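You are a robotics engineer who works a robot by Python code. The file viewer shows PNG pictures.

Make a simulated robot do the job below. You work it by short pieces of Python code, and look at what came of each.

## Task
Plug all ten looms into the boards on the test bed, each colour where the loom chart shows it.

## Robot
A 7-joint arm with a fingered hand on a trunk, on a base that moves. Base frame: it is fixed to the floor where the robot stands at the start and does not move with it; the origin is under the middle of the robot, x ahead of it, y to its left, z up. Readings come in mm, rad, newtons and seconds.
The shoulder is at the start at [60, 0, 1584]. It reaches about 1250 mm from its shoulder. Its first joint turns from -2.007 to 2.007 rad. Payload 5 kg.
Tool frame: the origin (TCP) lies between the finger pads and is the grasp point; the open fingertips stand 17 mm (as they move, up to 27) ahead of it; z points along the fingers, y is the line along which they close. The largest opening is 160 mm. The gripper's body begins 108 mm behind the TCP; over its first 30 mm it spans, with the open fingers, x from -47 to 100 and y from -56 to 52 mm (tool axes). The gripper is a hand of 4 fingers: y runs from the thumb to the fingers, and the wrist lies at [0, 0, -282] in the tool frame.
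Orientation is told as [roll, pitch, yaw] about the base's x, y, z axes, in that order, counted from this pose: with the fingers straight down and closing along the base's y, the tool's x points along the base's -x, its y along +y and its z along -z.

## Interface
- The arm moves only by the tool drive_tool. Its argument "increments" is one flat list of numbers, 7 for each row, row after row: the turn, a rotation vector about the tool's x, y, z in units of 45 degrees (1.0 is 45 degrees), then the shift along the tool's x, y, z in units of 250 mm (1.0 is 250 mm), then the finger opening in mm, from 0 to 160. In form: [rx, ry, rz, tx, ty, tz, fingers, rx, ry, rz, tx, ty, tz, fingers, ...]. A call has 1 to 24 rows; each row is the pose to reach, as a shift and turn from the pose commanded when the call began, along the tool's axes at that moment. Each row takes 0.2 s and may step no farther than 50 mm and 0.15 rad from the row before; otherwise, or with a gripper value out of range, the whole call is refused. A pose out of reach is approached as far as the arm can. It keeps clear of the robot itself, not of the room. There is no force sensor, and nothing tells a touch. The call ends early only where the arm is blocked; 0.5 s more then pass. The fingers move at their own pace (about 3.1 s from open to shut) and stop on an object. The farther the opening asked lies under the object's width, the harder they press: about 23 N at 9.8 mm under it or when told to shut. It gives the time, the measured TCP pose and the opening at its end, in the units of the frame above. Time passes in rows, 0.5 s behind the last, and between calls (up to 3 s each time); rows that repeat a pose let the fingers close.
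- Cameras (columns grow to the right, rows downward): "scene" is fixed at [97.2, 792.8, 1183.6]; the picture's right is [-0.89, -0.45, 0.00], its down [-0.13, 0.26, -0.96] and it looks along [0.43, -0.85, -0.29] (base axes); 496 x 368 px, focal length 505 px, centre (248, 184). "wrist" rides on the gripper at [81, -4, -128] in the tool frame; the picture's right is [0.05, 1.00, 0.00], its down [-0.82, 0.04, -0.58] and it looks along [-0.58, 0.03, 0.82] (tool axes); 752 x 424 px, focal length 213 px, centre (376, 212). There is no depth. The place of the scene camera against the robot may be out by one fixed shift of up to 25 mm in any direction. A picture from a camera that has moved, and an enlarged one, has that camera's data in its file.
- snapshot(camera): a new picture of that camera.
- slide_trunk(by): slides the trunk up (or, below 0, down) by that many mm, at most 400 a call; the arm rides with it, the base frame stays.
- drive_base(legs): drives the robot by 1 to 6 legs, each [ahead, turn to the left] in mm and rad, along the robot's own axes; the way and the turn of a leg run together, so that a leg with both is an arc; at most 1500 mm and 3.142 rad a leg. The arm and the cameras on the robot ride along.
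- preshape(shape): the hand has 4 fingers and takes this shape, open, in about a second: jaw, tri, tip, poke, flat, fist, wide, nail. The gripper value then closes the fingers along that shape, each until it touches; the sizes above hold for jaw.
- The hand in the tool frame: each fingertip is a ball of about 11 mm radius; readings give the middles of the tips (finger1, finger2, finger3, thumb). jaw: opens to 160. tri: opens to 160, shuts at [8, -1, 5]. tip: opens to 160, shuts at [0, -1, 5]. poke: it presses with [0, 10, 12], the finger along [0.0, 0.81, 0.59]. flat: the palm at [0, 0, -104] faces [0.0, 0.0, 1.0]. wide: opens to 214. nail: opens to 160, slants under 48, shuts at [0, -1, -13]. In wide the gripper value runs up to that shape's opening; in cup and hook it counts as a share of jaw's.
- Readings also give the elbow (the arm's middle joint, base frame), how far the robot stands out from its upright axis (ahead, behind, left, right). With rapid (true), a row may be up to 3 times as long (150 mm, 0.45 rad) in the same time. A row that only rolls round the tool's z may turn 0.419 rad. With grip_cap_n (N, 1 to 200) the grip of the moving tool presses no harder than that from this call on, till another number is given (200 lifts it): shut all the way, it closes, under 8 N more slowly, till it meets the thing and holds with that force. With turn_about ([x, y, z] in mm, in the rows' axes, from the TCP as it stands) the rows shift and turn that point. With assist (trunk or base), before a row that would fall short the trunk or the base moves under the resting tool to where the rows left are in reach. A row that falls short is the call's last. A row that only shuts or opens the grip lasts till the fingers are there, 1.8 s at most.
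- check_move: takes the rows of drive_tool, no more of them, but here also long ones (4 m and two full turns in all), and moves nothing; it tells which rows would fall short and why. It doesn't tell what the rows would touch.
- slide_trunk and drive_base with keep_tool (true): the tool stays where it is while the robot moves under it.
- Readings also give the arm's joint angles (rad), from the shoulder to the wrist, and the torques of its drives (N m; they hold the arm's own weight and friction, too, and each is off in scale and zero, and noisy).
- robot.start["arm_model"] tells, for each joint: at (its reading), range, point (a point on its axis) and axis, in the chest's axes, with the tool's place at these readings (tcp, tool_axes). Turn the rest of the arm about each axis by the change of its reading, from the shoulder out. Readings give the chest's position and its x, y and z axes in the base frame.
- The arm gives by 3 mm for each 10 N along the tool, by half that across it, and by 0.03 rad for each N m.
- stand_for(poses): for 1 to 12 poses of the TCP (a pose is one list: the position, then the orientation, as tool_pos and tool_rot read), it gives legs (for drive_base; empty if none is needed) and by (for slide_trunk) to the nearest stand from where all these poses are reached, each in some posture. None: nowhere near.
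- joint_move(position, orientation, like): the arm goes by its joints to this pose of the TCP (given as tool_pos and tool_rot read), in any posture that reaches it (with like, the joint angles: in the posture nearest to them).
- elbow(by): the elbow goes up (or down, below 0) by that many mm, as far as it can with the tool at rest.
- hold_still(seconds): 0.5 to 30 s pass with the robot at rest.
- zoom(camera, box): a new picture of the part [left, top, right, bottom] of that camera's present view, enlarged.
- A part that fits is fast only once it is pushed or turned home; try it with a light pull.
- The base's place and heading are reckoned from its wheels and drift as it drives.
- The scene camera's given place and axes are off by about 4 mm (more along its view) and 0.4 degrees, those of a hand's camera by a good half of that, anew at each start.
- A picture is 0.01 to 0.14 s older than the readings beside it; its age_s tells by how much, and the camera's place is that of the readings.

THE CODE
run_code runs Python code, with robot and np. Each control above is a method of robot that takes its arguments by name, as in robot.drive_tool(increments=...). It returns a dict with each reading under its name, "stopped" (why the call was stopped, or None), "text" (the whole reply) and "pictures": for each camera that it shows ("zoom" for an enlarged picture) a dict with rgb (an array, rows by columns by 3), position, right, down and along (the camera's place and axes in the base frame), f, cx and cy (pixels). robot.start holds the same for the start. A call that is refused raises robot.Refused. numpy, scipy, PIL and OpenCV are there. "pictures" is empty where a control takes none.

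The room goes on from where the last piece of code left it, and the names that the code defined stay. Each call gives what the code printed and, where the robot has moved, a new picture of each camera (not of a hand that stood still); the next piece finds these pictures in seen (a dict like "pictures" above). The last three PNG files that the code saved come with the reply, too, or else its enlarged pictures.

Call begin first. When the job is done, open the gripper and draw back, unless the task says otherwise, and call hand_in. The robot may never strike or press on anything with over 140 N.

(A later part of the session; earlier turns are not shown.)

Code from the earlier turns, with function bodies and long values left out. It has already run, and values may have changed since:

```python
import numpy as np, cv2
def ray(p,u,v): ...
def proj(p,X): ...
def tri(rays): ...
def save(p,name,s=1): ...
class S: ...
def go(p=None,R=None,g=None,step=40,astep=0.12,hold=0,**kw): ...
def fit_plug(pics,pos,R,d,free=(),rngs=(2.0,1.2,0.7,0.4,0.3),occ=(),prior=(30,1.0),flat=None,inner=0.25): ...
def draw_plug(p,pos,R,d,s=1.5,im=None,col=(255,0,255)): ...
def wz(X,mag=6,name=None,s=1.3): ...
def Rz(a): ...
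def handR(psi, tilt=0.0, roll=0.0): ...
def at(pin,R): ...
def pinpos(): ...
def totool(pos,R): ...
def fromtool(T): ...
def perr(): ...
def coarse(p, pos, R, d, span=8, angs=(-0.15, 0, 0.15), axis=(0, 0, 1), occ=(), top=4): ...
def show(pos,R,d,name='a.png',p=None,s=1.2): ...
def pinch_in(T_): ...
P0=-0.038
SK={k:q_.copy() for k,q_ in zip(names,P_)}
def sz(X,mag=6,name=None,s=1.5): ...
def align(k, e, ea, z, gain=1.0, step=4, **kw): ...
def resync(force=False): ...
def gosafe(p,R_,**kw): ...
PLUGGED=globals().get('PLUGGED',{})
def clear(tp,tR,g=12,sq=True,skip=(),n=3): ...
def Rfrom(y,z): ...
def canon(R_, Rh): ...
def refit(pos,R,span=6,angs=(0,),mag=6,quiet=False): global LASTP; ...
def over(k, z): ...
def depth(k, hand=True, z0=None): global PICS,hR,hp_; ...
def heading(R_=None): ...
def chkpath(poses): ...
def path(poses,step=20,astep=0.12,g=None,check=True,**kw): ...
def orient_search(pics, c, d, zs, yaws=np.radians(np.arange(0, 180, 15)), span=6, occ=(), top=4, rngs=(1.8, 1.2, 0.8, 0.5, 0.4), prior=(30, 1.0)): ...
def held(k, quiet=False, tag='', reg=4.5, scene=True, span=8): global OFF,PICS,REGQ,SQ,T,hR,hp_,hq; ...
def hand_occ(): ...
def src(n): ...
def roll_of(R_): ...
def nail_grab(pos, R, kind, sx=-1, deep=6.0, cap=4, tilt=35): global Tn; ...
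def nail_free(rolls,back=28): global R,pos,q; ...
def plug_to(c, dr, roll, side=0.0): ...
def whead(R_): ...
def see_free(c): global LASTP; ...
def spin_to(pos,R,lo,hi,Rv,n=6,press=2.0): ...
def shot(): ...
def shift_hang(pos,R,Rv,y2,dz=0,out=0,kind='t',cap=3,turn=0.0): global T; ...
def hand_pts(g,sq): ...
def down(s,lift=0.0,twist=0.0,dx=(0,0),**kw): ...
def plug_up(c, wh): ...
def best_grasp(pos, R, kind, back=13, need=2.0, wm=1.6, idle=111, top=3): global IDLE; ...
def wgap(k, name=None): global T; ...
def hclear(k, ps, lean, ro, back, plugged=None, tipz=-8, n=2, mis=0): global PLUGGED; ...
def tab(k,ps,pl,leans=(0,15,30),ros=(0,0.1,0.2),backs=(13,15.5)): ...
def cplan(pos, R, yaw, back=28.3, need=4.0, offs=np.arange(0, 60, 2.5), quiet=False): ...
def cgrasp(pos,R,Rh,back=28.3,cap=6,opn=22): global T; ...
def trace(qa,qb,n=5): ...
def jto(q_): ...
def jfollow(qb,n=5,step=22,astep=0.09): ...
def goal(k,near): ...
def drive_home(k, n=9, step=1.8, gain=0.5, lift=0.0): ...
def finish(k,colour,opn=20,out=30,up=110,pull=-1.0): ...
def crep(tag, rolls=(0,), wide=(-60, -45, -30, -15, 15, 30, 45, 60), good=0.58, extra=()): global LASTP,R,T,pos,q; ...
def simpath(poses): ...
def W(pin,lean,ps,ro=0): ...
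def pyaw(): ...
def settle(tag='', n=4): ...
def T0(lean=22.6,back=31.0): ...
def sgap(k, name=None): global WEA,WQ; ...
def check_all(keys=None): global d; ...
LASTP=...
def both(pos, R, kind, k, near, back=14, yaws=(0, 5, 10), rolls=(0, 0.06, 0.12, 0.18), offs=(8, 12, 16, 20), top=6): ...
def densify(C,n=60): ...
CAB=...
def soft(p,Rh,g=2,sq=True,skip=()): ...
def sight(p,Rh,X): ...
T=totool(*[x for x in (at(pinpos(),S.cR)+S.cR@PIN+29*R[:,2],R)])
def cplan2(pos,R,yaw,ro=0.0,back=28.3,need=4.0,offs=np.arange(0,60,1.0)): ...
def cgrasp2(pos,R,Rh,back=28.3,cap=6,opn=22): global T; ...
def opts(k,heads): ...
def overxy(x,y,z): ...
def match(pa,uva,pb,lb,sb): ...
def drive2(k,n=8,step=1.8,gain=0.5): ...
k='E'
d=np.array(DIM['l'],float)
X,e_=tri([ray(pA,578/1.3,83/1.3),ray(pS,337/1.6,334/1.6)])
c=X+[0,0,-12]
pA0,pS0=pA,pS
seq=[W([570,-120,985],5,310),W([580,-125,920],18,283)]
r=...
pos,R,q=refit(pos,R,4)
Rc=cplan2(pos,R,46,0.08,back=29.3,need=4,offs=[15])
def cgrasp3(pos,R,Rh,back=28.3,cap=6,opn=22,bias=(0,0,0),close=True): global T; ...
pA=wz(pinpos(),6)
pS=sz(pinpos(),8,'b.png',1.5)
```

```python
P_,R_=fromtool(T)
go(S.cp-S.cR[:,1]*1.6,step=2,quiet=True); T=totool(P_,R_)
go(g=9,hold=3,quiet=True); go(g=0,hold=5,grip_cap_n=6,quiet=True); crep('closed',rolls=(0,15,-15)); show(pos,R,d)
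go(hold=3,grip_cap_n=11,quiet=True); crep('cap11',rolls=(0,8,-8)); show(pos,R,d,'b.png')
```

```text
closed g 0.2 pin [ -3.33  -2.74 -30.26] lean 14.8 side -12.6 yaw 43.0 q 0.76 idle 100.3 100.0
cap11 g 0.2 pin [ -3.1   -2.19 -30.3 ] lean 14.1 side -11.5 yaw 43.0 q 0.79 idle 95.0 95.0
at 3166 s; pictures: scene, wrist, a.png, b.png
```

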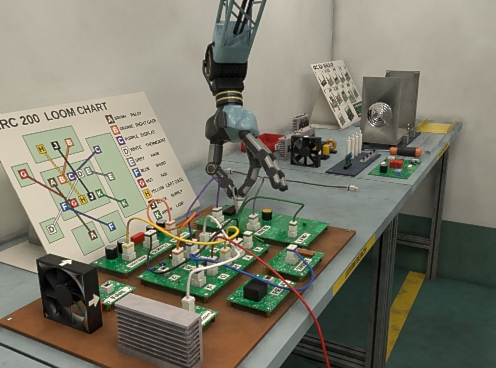

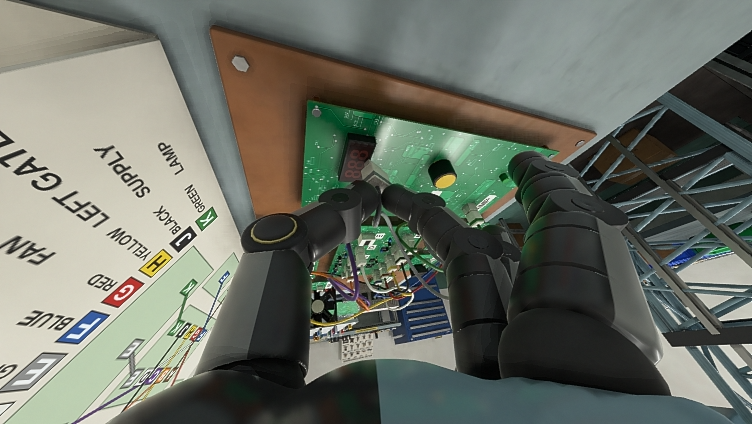

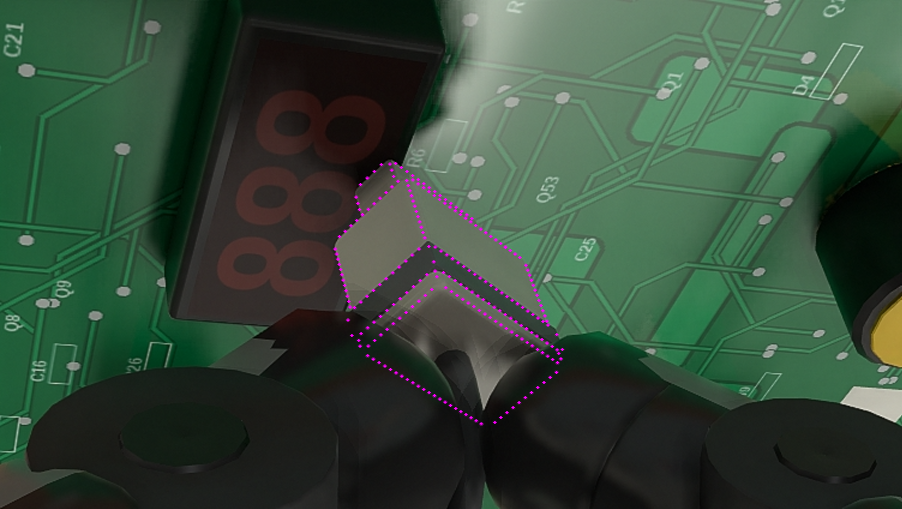

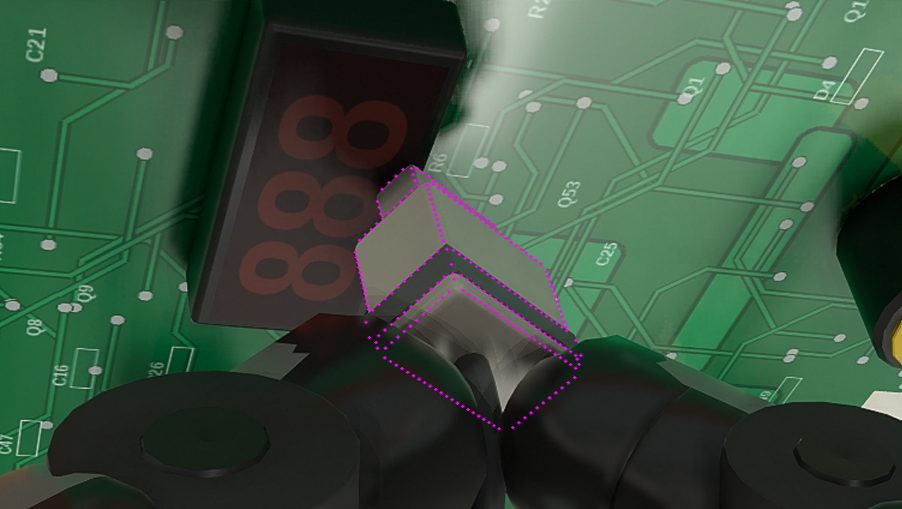

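```python
CAB.pop('grey'); opts('E',(41,))
RhG=goal(k,41)
EL=[W([570,-110,900],14,283,0.15),W([560,-95,960],14,295,0.15),W([555,-55,970],14,335,0.18),W([548,-5,965],14,375,0.2),(at([545,40,945],RhG),RhG)]
simpath(EL+[(at([546,44,842],RhG),RhG)]); print(chkpath(EL)[:60])
path(EL[:2],step=8,astep=0.04); crep('lifted',rolls=(0,8,-8)); pS=sz([520,-50,890],3.5,'a.png',1.6)
```

```text
head 41 [(12.0, 'th', 'Dplug'), (20.5, 'thnail', 'parts1'), (22.6, 'f2nail', 'parts2')] [(-8, 'th', 'white'), (-6, 'idle-30', 'purple'), (16, 'th', 'orange')] [[(21, 'purple'), (31, 'white')]]
heading 41 z [-0.06 -0.31 -0.95] [(12.0, 'th', 'Dplug'), (20.5, 'thnail', 'parts1'), (22.6, 'f2nail', 'parts2')]
   [ 570. -110.  900.] [-0.22  1.31 -0.72  1.41 -2.12 -1.11 -1.06] 
   [560. -95. 960.] [-0.27  1.21 -0.72  1.47 -2.24 -1.13 -1.19] 
   [555. -55. 970.] [-0.4   1.19 -0.71  1.47 -2.46 -1.06 -1.63] 
   [548.  -5. 965.] [-0.56  1.15 -0.68  1.59 -2.6  -0.84 -2.09] 
   [545.  40. 945.] [-0.65  1.14 -0.65  1.67 -2.63 -0.66 -2.42] 
   [546.  44. 842.] [-0.63  1.32 -0.62  1.57 -2.52 -0.6  -2.44] 
every row is in reach
fingertips at the last pose, as now be
lifted g 0.2 pin [ -3.09  -0.35 -30.13] lean 8.2 side -8.2 yaw 34.6 q 0.27 idle 99.8 99.7
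at 3169 s; pictures: scene, wrist, a.png
```

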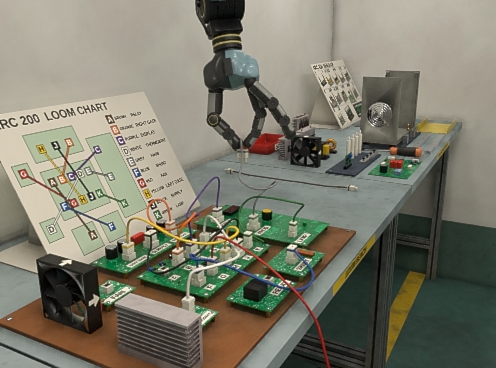

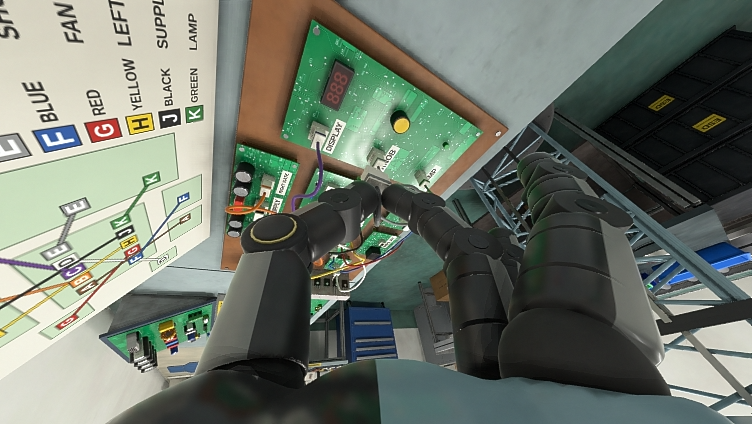

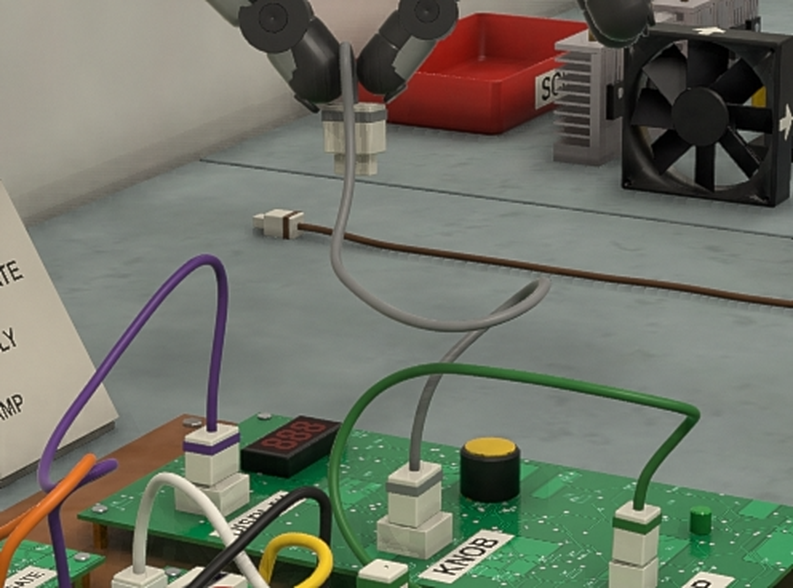

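```python
def refit_held(tag='',rolls=(-45,-30,-15,0,15,30),leans=(0,8,16),sides=(0,-8)):
    global T,pos,R,q,LASTP
    pp=pinpos(); c=pp+S.cR[:,2]*20; pw=wz(c,6); ps_=sz(c,6); LASTP=pw; occ=hand_occ(); res=[]
    R0_=fromtool(T)[1]; pri=lambda p_,R_:(R_.T@(pp-p_)-np.array([0,0,-30]))/np.array([2.5,2.5,1.5])
    for l in leans:
        for s_ in sides:
            n_=S.cR@np.array([np.sin(np.radians(l)),np.sin(np.radians(s_)),np.cos(np.radians(l))]); n_/=np.linalg.norm(n_); w=R0_[:,1]-n_*(n_@R0_[:,1]); B=Rfrom(w/np.linalg.norm(w),n_)
            res+=coarse(pw,pp+30*n_,B,d,4,[B@Rz(np.radians(a)) for a in rolls],occ=occ,top=1)
    res.sort(key=lambda x:-x[0])
    b=max([fit_plug([pw],x[1],x[2],d,rngs=(1.5,1,0.6,0.4,0.3),occ=occ,flat=pri) for x in res[:5]],key=lambda r:r[3])
    T=totool(b[0],b[1]); crep(tag); save(draw_plug(pw,pos,R,d,1.2),'a.png'); save(draw_plug(ps_,pos,R,d,1.5),'b.png')
refit_held('refit')
```

```text
refit g 0.2 pin [ -1.68  -1.48 -31.37] lean 6.6 side -7.8 yaw 25.7 q 0.86 idle 99.8 99.7
at 3169 s; pictures: a.png, b.png
```

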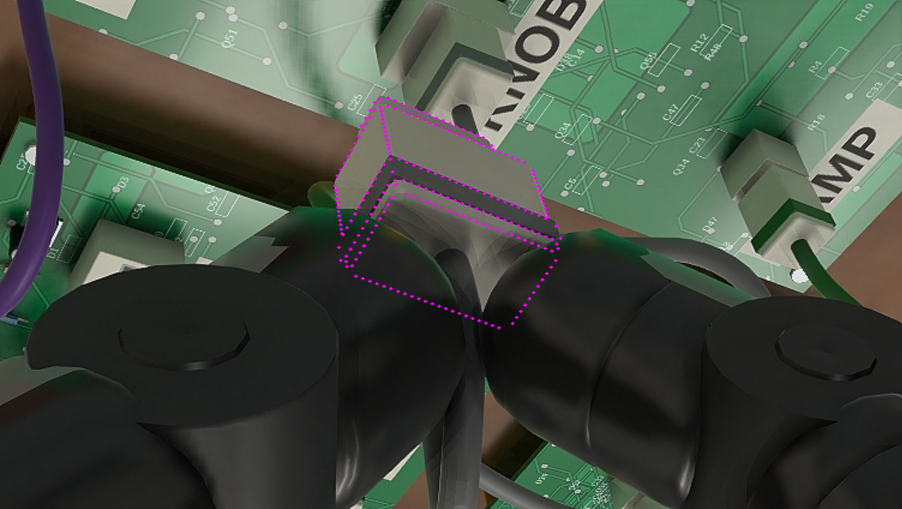

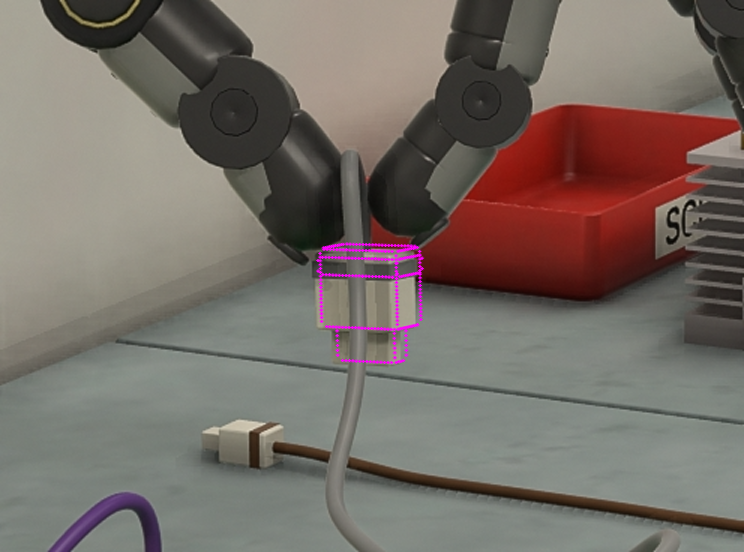

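```python
go(hold=2,grip_cap_n=12,quiet=True)
path([W([555,-55,965],8,335,0.14)],step=7,astep=0.04); go(hold=1,quiet=True); q=crep('335',rolls=(0,10,-10))
if q<0.6: refit_held('335b')
path([W([548,-5,960],8,372,0.14)],step=7,astep=0.04); go(hold=1,quiet=True); q=crep('372',rolls=(0,10,-10))
if q<0.6: refit_held('372b')
print(pyaw()); show(pos,R,d); pS=sz([520,-10,890],3.5,'b.png',1.6)
```

```text
335 g 0.2 pin [ -1.59  -1.49 -31.65] lean 5.9 side -8.0 yaw 26.1 q 0.85 idle 99.0 97.2
372 g 0.2 pin [ -1.63  -1.39 -31.59] lean 5.7 side -8.2 yaw 26.5 q 0.87 idle 99.0 97.2
-12.593317682328234
at 3179 s; pictures: scene, wrist, a.png, b.png
```

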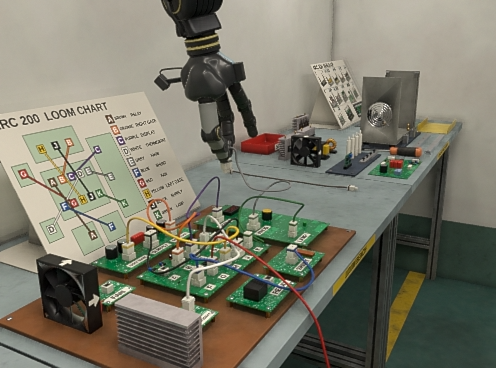

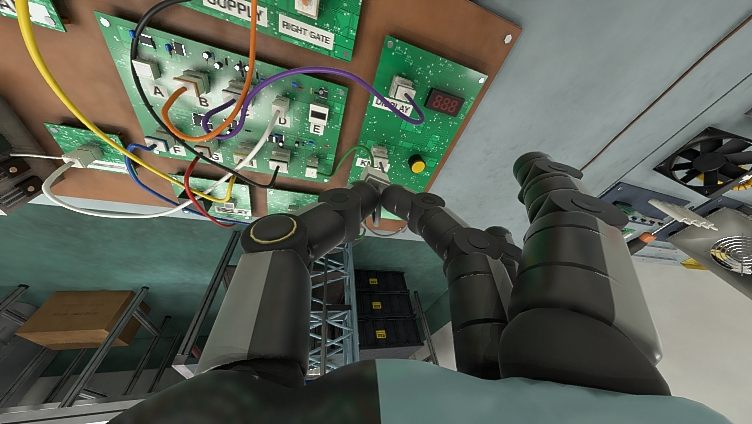

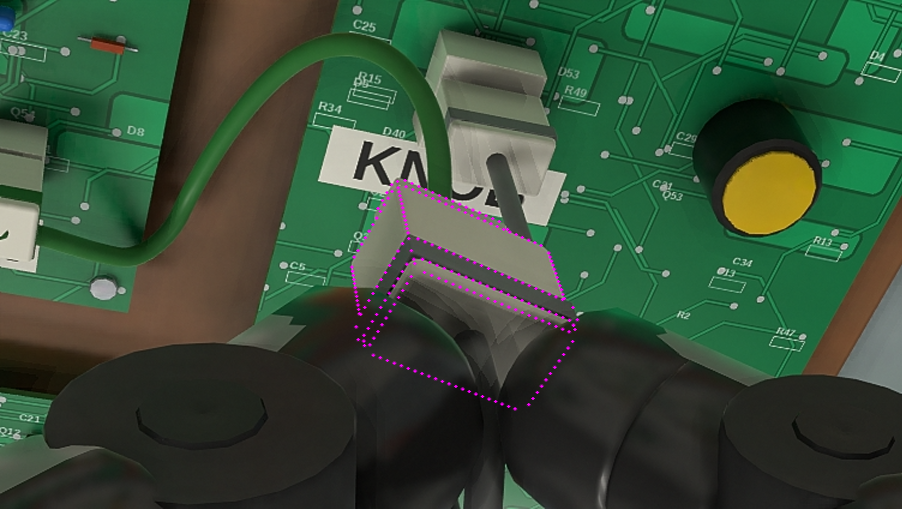

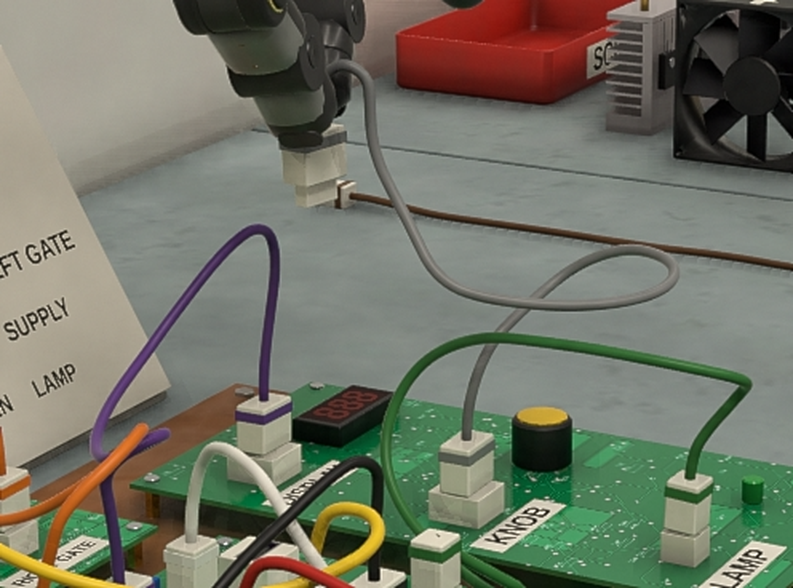

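```python
opts('E',(25,)); OFF=np.zeros(3)
p,Rh=over(k,105); gosafe(p,Rh,step=7,astep=0.04,quiet=True)
p,Rh=over(k,45); gosafe(p,Rh,step=6,astep=0.04,quiet=True,hold=1); q=crep('45',rolls=(0,10,-10)); print(pyaw(),S.r['joint angles'])
pA=wz([546,44,830],3.5,'a.png',1.3); pS=sz([545,15,865],4,'b.png',1.6)
```

```text
head 24 [(11.6, 'th', 'Dplug'), (15.0, 'idle+30', 'DISPLAYplug'), (21.8, 'thnail', 'D')] [(-8, 'th', 'white'), (-5, 'idle+30', 'purple'), (11, 'th', 'orange')] [[(30, 'purple'), (38, 'white')]]
45 g 0.2 pin [ -1.57  -1.4  -31.63] lean 5.9 side -8.2 yaw 26.5 q 0.86 idle 99.0 97.2
0.022953504947167858 [-0.578, 1.159, -0.555, 1.682, -2.445, -0.562, -2.339]
at 3184 s; pictures: scene, wrist, a.png, b.png
```

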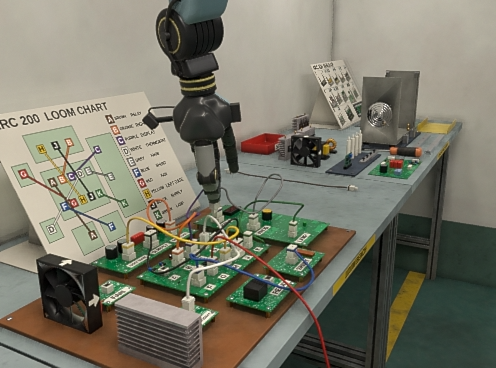

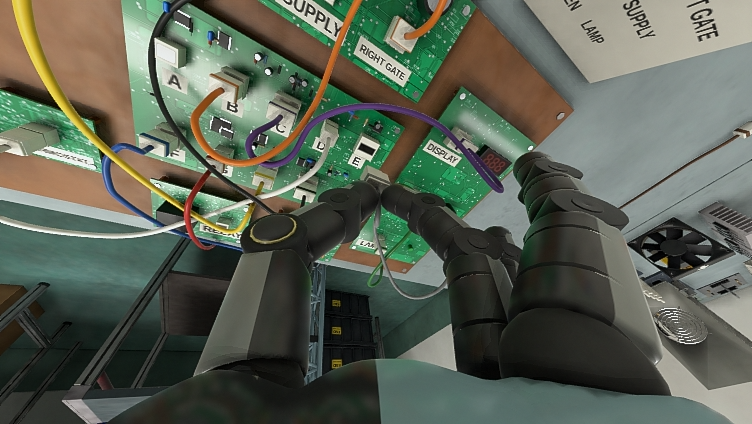

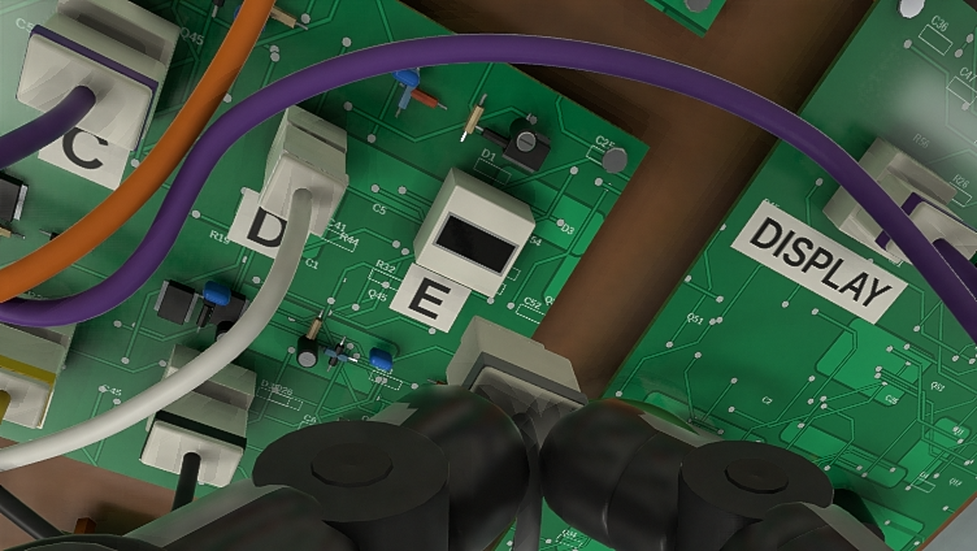

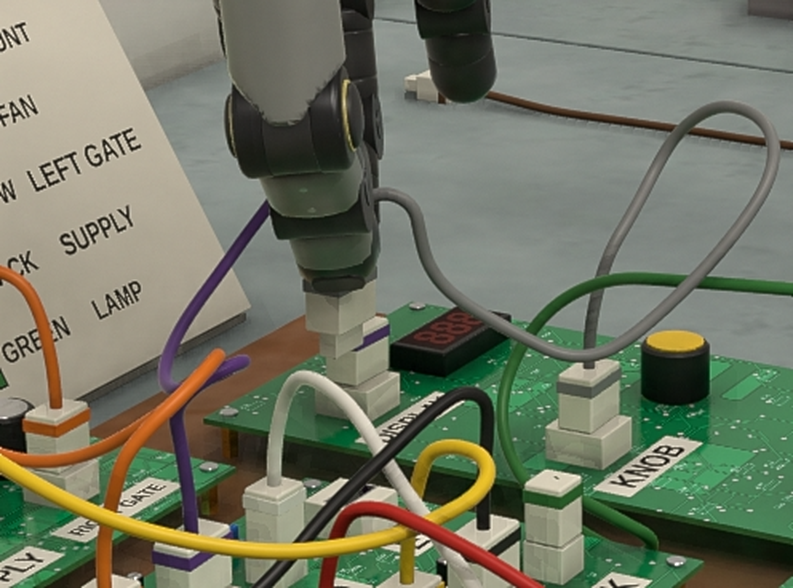

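```python
p,Rh=over(k,38); gosafe(p,Rh,step=3,quiet=True,hold=1); e,ea=held(k,reg=6); O1=OFF.copy()
align(k,e,ea,26,step=3); e,ea=held(k,span=4); save(draw_plug(PICS[1],hp_,hR,d,1.5),'a.png')
align(k,e,ea,12,step=3); e,ea=held(k,span=3)
align(k,e,ea,4.5,step=2); G0=perr()[0]; e,ea=held(k,span=3); save(draw_plug(PICS[0],hp_,hR,d),'b.png'); save(draw_plug(PICS[1],hp_,hR,d,1.5),'c.png')
```

```text
tip [ 0.4   0.53 37.84] ang [0. 0. 0.] q 0.86 reg 58 32 dq 1.74 pin [ -1.58  -1.4  -31.6 ] piv 84 OFF [-0.42 -0.51  0.18] g 0.2
 tip [ 0.25 -0.24 24.7 ] ang [-0.1 -0.   0.2] q 0.83 reg 57 32 dq 2.03 pin [ -1.55  -1.41 -31.69] piv 84 OFF [-0.68 -0.3   1.39] g 0.2
 tip [ 0.25 -0.28 12.64] ang [-0.  -0.1 -0.1] q 0.82 reg 35 25 dq 1.98 pin [ -1.5   -1.43 -31.76] piv 84 OFF [-0.92 -0.05  0.69] g 0.2
 tip [-0.58 -0.52  4.49] ang [ 0.2 -0.   0. ] q 0.84 reg 31 20 dq 1.79 pin [ -1.53  -1.48 -31.69] piv 84 OFF [-0.27  0.51  0.76] g 0.2
at 3189 s; pictures: scene, wrist, a.png, b.png, c.png
```

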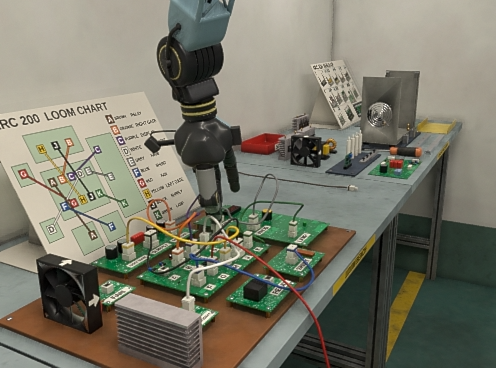

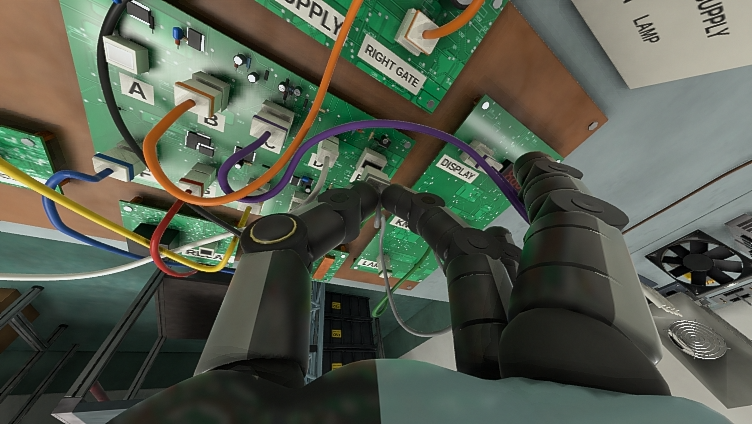

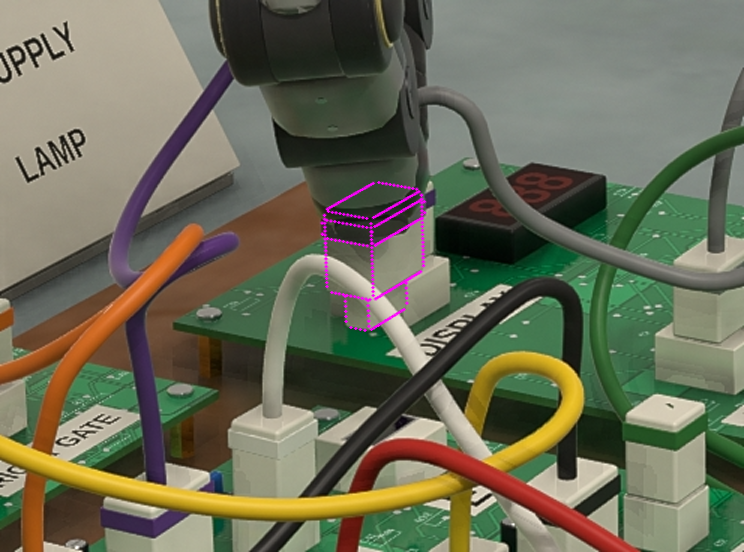

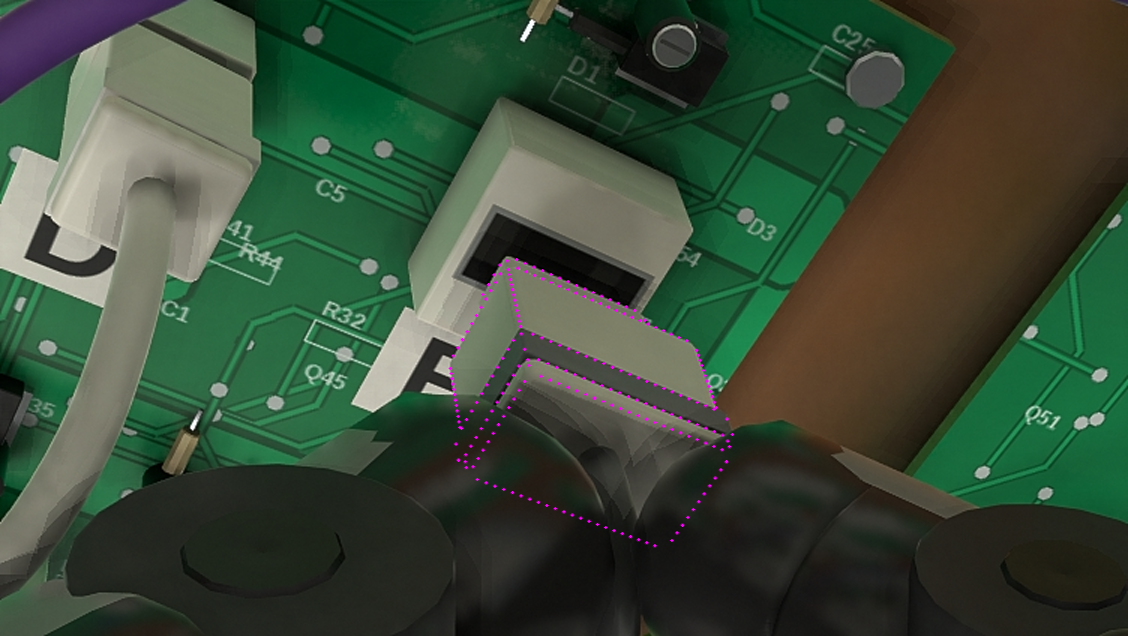

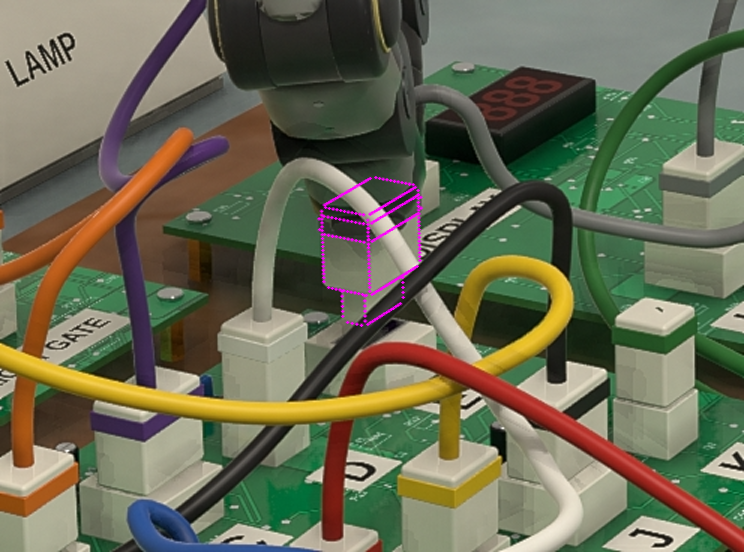

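```python
align(k,e*[0.8,0.8,1],ea*0.5,1.5,step=2,hold=1); e,ea=held(k,span=3); G0=perr()[0]
down(e[2]+1.6,dx=tuple(-0.7*e[:2])); z=wgap(k)
down(1.8); z=wgap(k,'a.png'); print(depth(k))
```

```text
tip [0.35 0.66 2.12] ang [ 0.1 -0.1 -0.1] q 0.86 reg 27 16 dq 1.78 pin [ -1.51  -1.51 -31.71] piv 84 OFF [-0.75 -0.23  0.12] g 0.2
  tip -1.5 cc 0.34 q 0.96 ang [-0.9 -0.6  0.8] pin [ -1.53  -1.18 -31.34] give [-0.42  1.16  1.02] g 0.2
  tip -1.7 cc 0.33 q 0.97 ang [-0.8 -1.9  0.7] pin [ -1.2   -1.36 -31.17] give [-1.74 -0.83  1.92] g 0.2
(np.float64(-1.75), np.float64(1.3))
at 3192 s; pictures: scene, wrist, a.png
```

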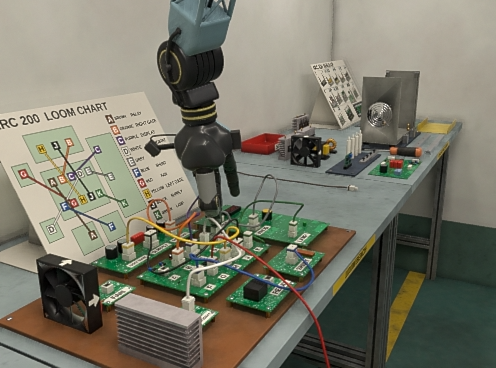

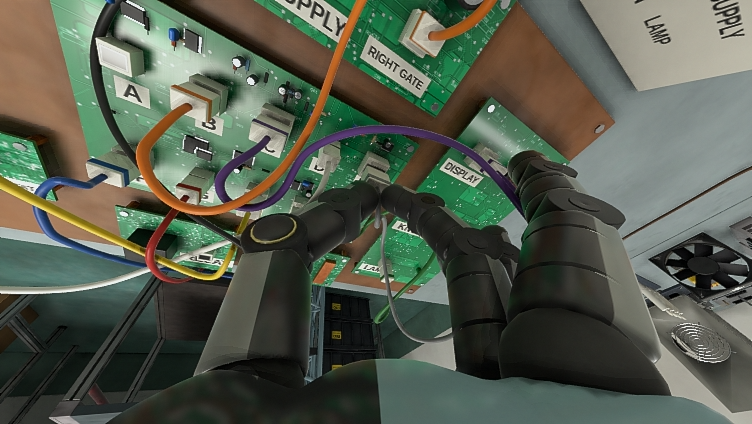

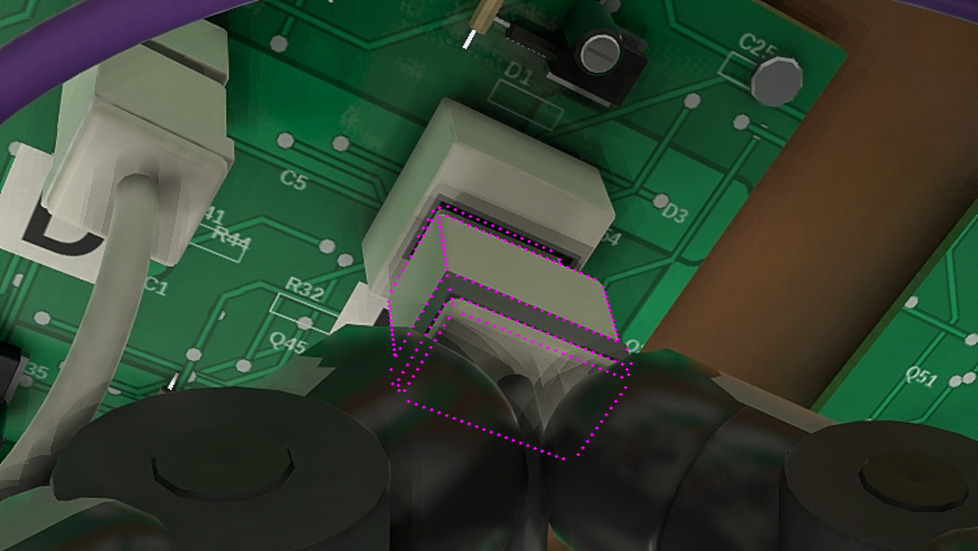

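```python
z=drive_home(k); print(z,depth(k)); pS=sz([560,10,860],4,'b.png',1.6)
```

```text
tip -2.4 cc 0.33 q 0.95 ang [-1.5 -0.7  0.5] pin [ -1.27  -1.25 -31.32] give [0.08 0.85 2.62] g 0.2
  tip -3.2 cc 0.27 q 0.95 ang [-2.   0.4  0.5] pin [ -1.44  -1.09 -31.33] give [ 0.48 -0.66  2.93] g 0.2
  tip -3.9 cc 0.27 q 0.94 ang [-2.6  0.8  0.7] pin [ -1.56  -1.03 -31.25] give [ 1.28 -0.17  4.23] g 0.2
  tip -6.6 cc 0.19 q 0.94 ang [-2.4  0.6  0.6] pin [ -1.59  -1.13 -31.21] give [-0.59  0.75  2.42] g 0.2
  tip -7.9 cc 0.19 q 0.90 ang [-2.   0.   0.7] pin [ -1.46  -1.22 -31.19] give [-0.4   0.15  3.12] g 0.2
  tip -8.1 cc 0.19 q 0.87 ang [-1.5  0.1  0.7] pin [ -1.42  -1.45 -31.17] give [-0.3   0.04  4.72] g 0.2
-8.107542307194535 (np.float64(-8.0), np.float64(1.89))
at 3197 s; pictures: scene, wrist, a.png, b.png
```

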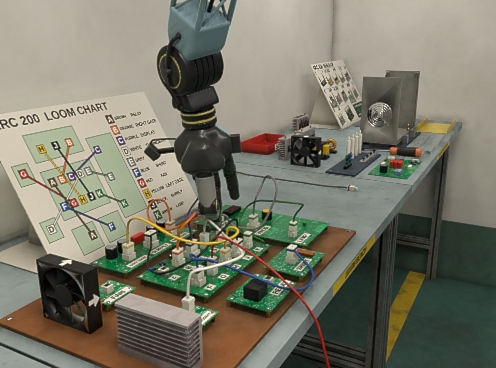

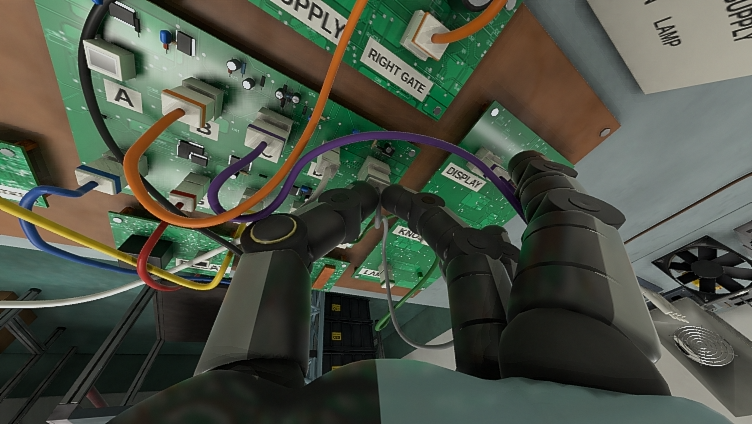

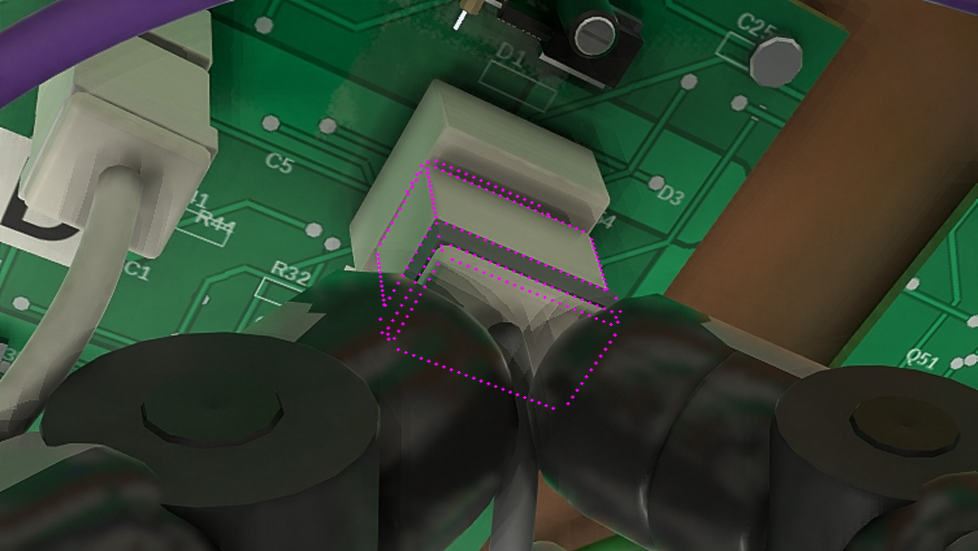

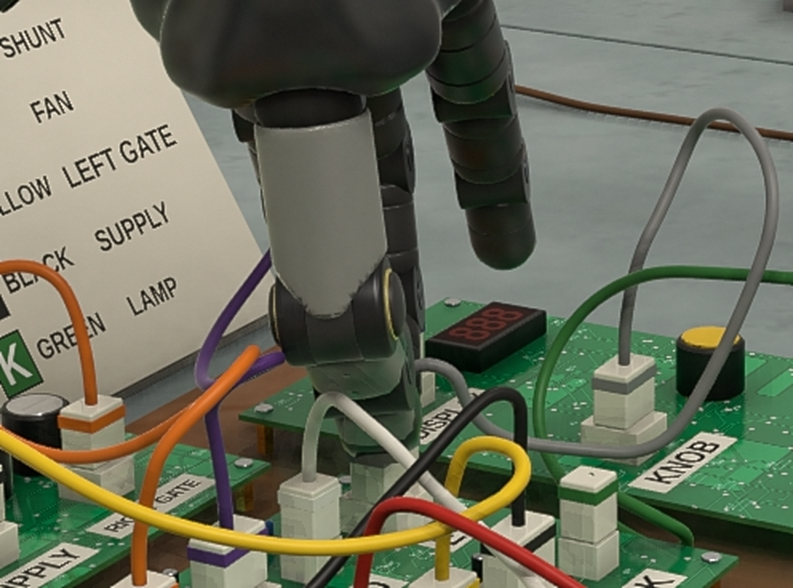

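```python
down(1.6,dx=(0,-0.4)); wgap(k)
g0=(perr()[0]-G0)[2]
go(S.cp+[0,0,g0+1.2],step=1.5,quiet=True,contact=True); wgap(k)
go(S.cp+[0,0,0.8],step=1.5,quiet=True,contact=True); wgap(k)
down(5.5); wgap(k); down(1.8); wgap(k)
go(S.cp+[0,0,max(0,(perr()[0]-G0)[2]-1)],step=1.5,quiet=True,contact=True)
go(g=12,hold=4,quiet=True,contact=True); PLUGGED[k]='grey'; resync()
print(np.array(S.r['fingertips'])@S.R.T+S.pos)
pS=sz([560,10,860],4,'a.png',1.6); pA=wz([590,-20,870],2.2,'b.png',1.3)
```

```text
tip -8.3 cc 0.21 q 0.84 ang [-0.9  0.1  0.7] pin [ -1.46  -1.6  -30.98] give [-1.26  2.25  6.72] g 0.2
  tip -8.4 cc 0.17 q 0.88 ang [0.5 0.  0.3] pin [ -1.95  -0.99 -30.9 ] give [-0.2  -0.96 -1.49] g 0.2
  tip -8.5 cc 0.17 q 0.88 ang [0.6 0.2 0.3] pin [ -2.12  -0.96 -30.72] give [-0.1  -0.86 -2.09] g 0.2
  tip -8.3 cc 0.20 q 0.83 ang [-0.6  0.6  0.5] pin [ -1.74  -1.5  -30.49] give [-0.38  1.15  3.9 ] g 0.2
  tip -8.3 cc 0.20 q 0.88 ang [-0.6  0.6  0.4] pin [ -1.78  -1.5  -30.38] give [-0.38  1.25  5.6 ] g 0.2
[[623.76 -49.19 875.72]
 [551.41  31.87 843.67]
 [568.2  -73.38 882.82]
 [536.58  63.99 839.56]]
at 3205 s; pictures: scene, wrist, a.png, b.png
```

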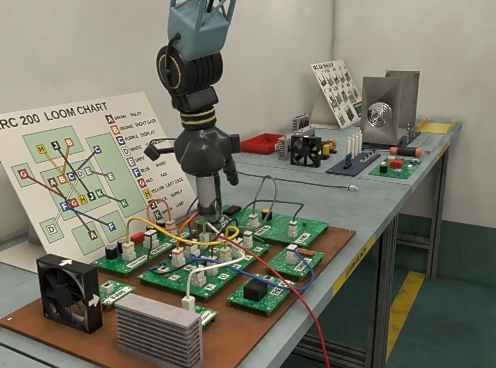

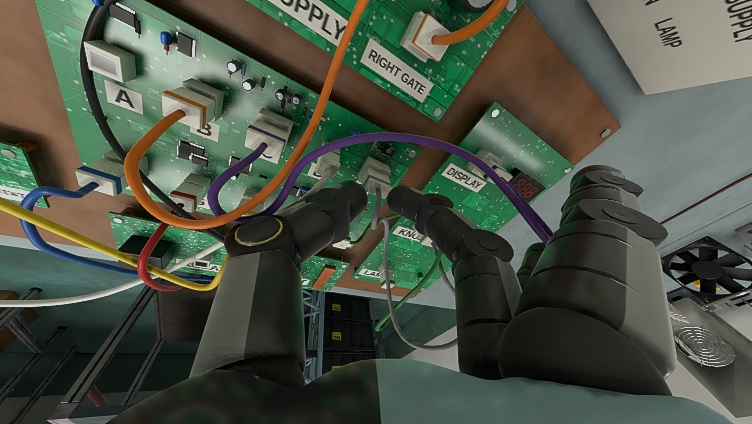

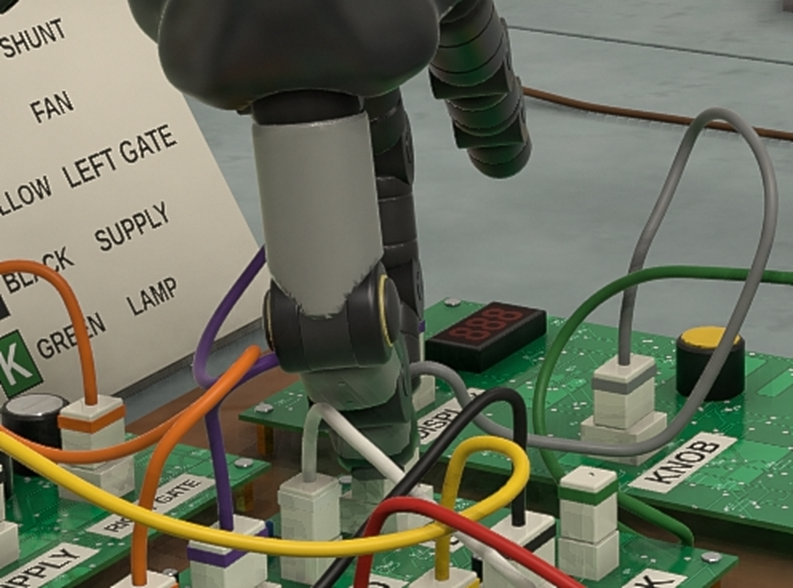

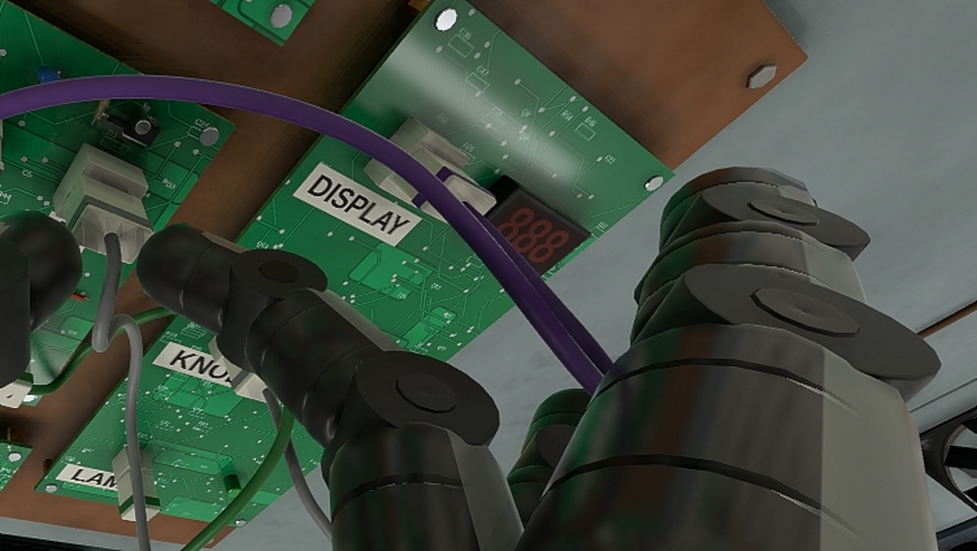

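```python
go(S.cp+[0,0,16],step=4,quiet=True); pA=wz([590,-20,870],2.2,'a.png',1.1); check_all(['DISPLAY','C','D'])
go(S.cp+[0,0,20],step=4,quiet=True); pA=wz([590,-20,870],2.2,'b.png',1.1)
```

```text
{'DISPLAY': (-8.5, 1.23), 'C': (-8.5, 1.79), 'D': (-8.25, 1.56)}
at 3207 s; pictures: scene, wrist, a.png, b.png
```

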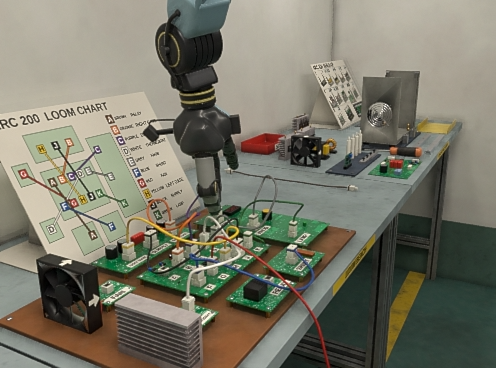

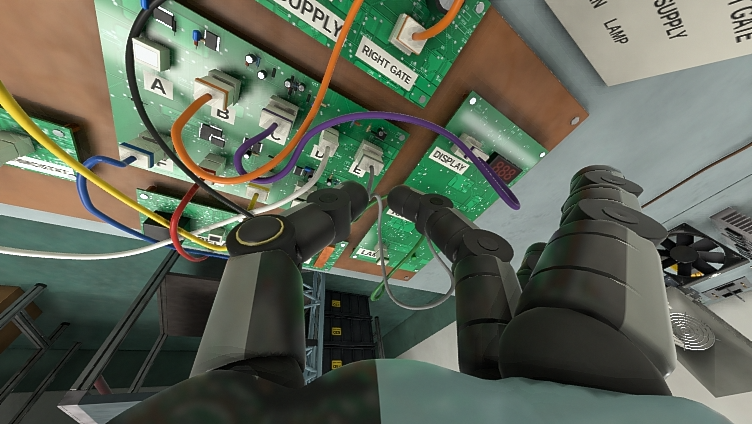

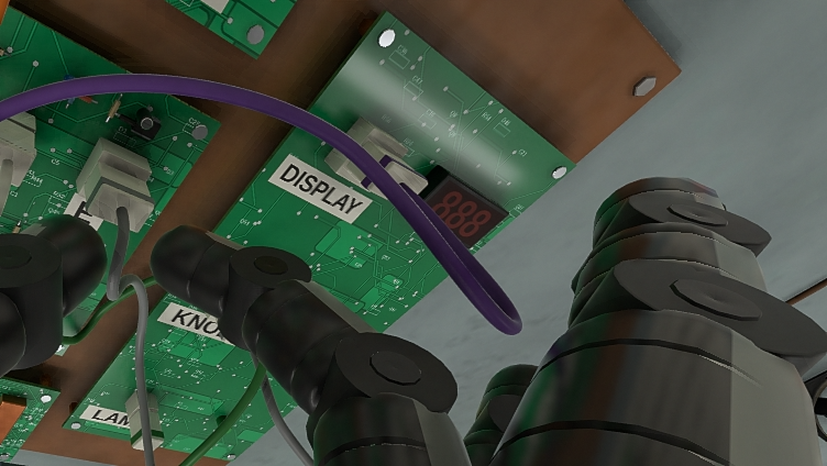

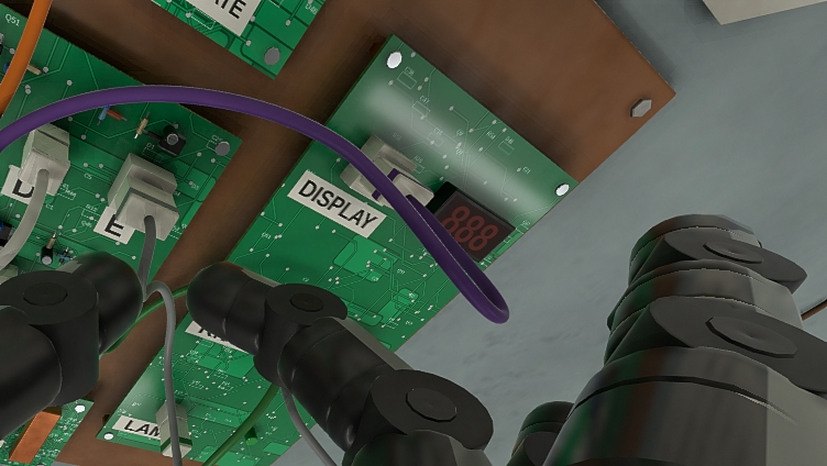

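```python
import time
print(S.cp, S.g, heading(), pinpos())
for n in ['to_front','path','W','find_hang','check_all','cplan2','cgrasp2','cgrasp3','opts','hclear']:
    try:
        print(src(n))
    except Exception as e:
        print(n,'ERR',e)
```

```text
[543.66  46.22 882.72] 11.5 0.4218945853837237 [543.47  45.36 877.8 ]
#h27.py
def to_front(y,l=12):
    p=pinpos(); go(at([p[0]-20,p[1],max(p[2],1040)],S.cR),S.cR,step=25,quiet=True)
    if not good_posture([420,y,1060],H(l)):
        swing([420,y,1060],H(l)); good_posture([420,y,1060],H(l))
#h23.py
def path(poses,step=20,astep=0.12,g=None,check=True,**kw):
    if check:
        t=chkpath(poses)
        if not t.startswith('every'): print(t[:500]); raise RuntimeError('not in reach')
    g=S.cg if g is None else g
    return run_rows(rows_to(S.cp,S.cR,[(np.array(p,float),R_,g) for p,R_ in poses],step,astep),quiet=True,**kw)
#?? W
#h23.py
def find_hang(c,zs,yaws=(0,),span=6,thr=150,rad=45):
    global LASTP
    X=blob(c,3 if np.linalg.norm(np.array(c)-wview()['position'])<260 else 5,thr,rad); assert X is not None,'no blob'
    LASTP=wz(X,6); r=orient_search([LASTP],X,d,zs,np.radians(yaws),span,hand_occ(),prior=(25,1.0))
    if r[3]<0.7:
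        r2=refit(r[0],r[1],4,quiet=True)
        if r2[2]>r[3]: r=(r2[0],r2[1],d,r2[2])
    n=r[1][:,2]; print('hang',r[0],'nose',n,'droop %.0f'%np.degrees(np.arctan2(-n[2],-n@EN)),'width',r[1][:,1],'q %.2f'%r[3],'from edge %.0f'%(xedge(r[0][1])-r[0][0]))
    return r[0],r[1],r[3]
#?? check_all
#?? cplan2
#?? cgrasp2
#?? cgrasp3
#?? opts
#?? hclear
at 3207 s; pictures: none, as the robot has not moved
```

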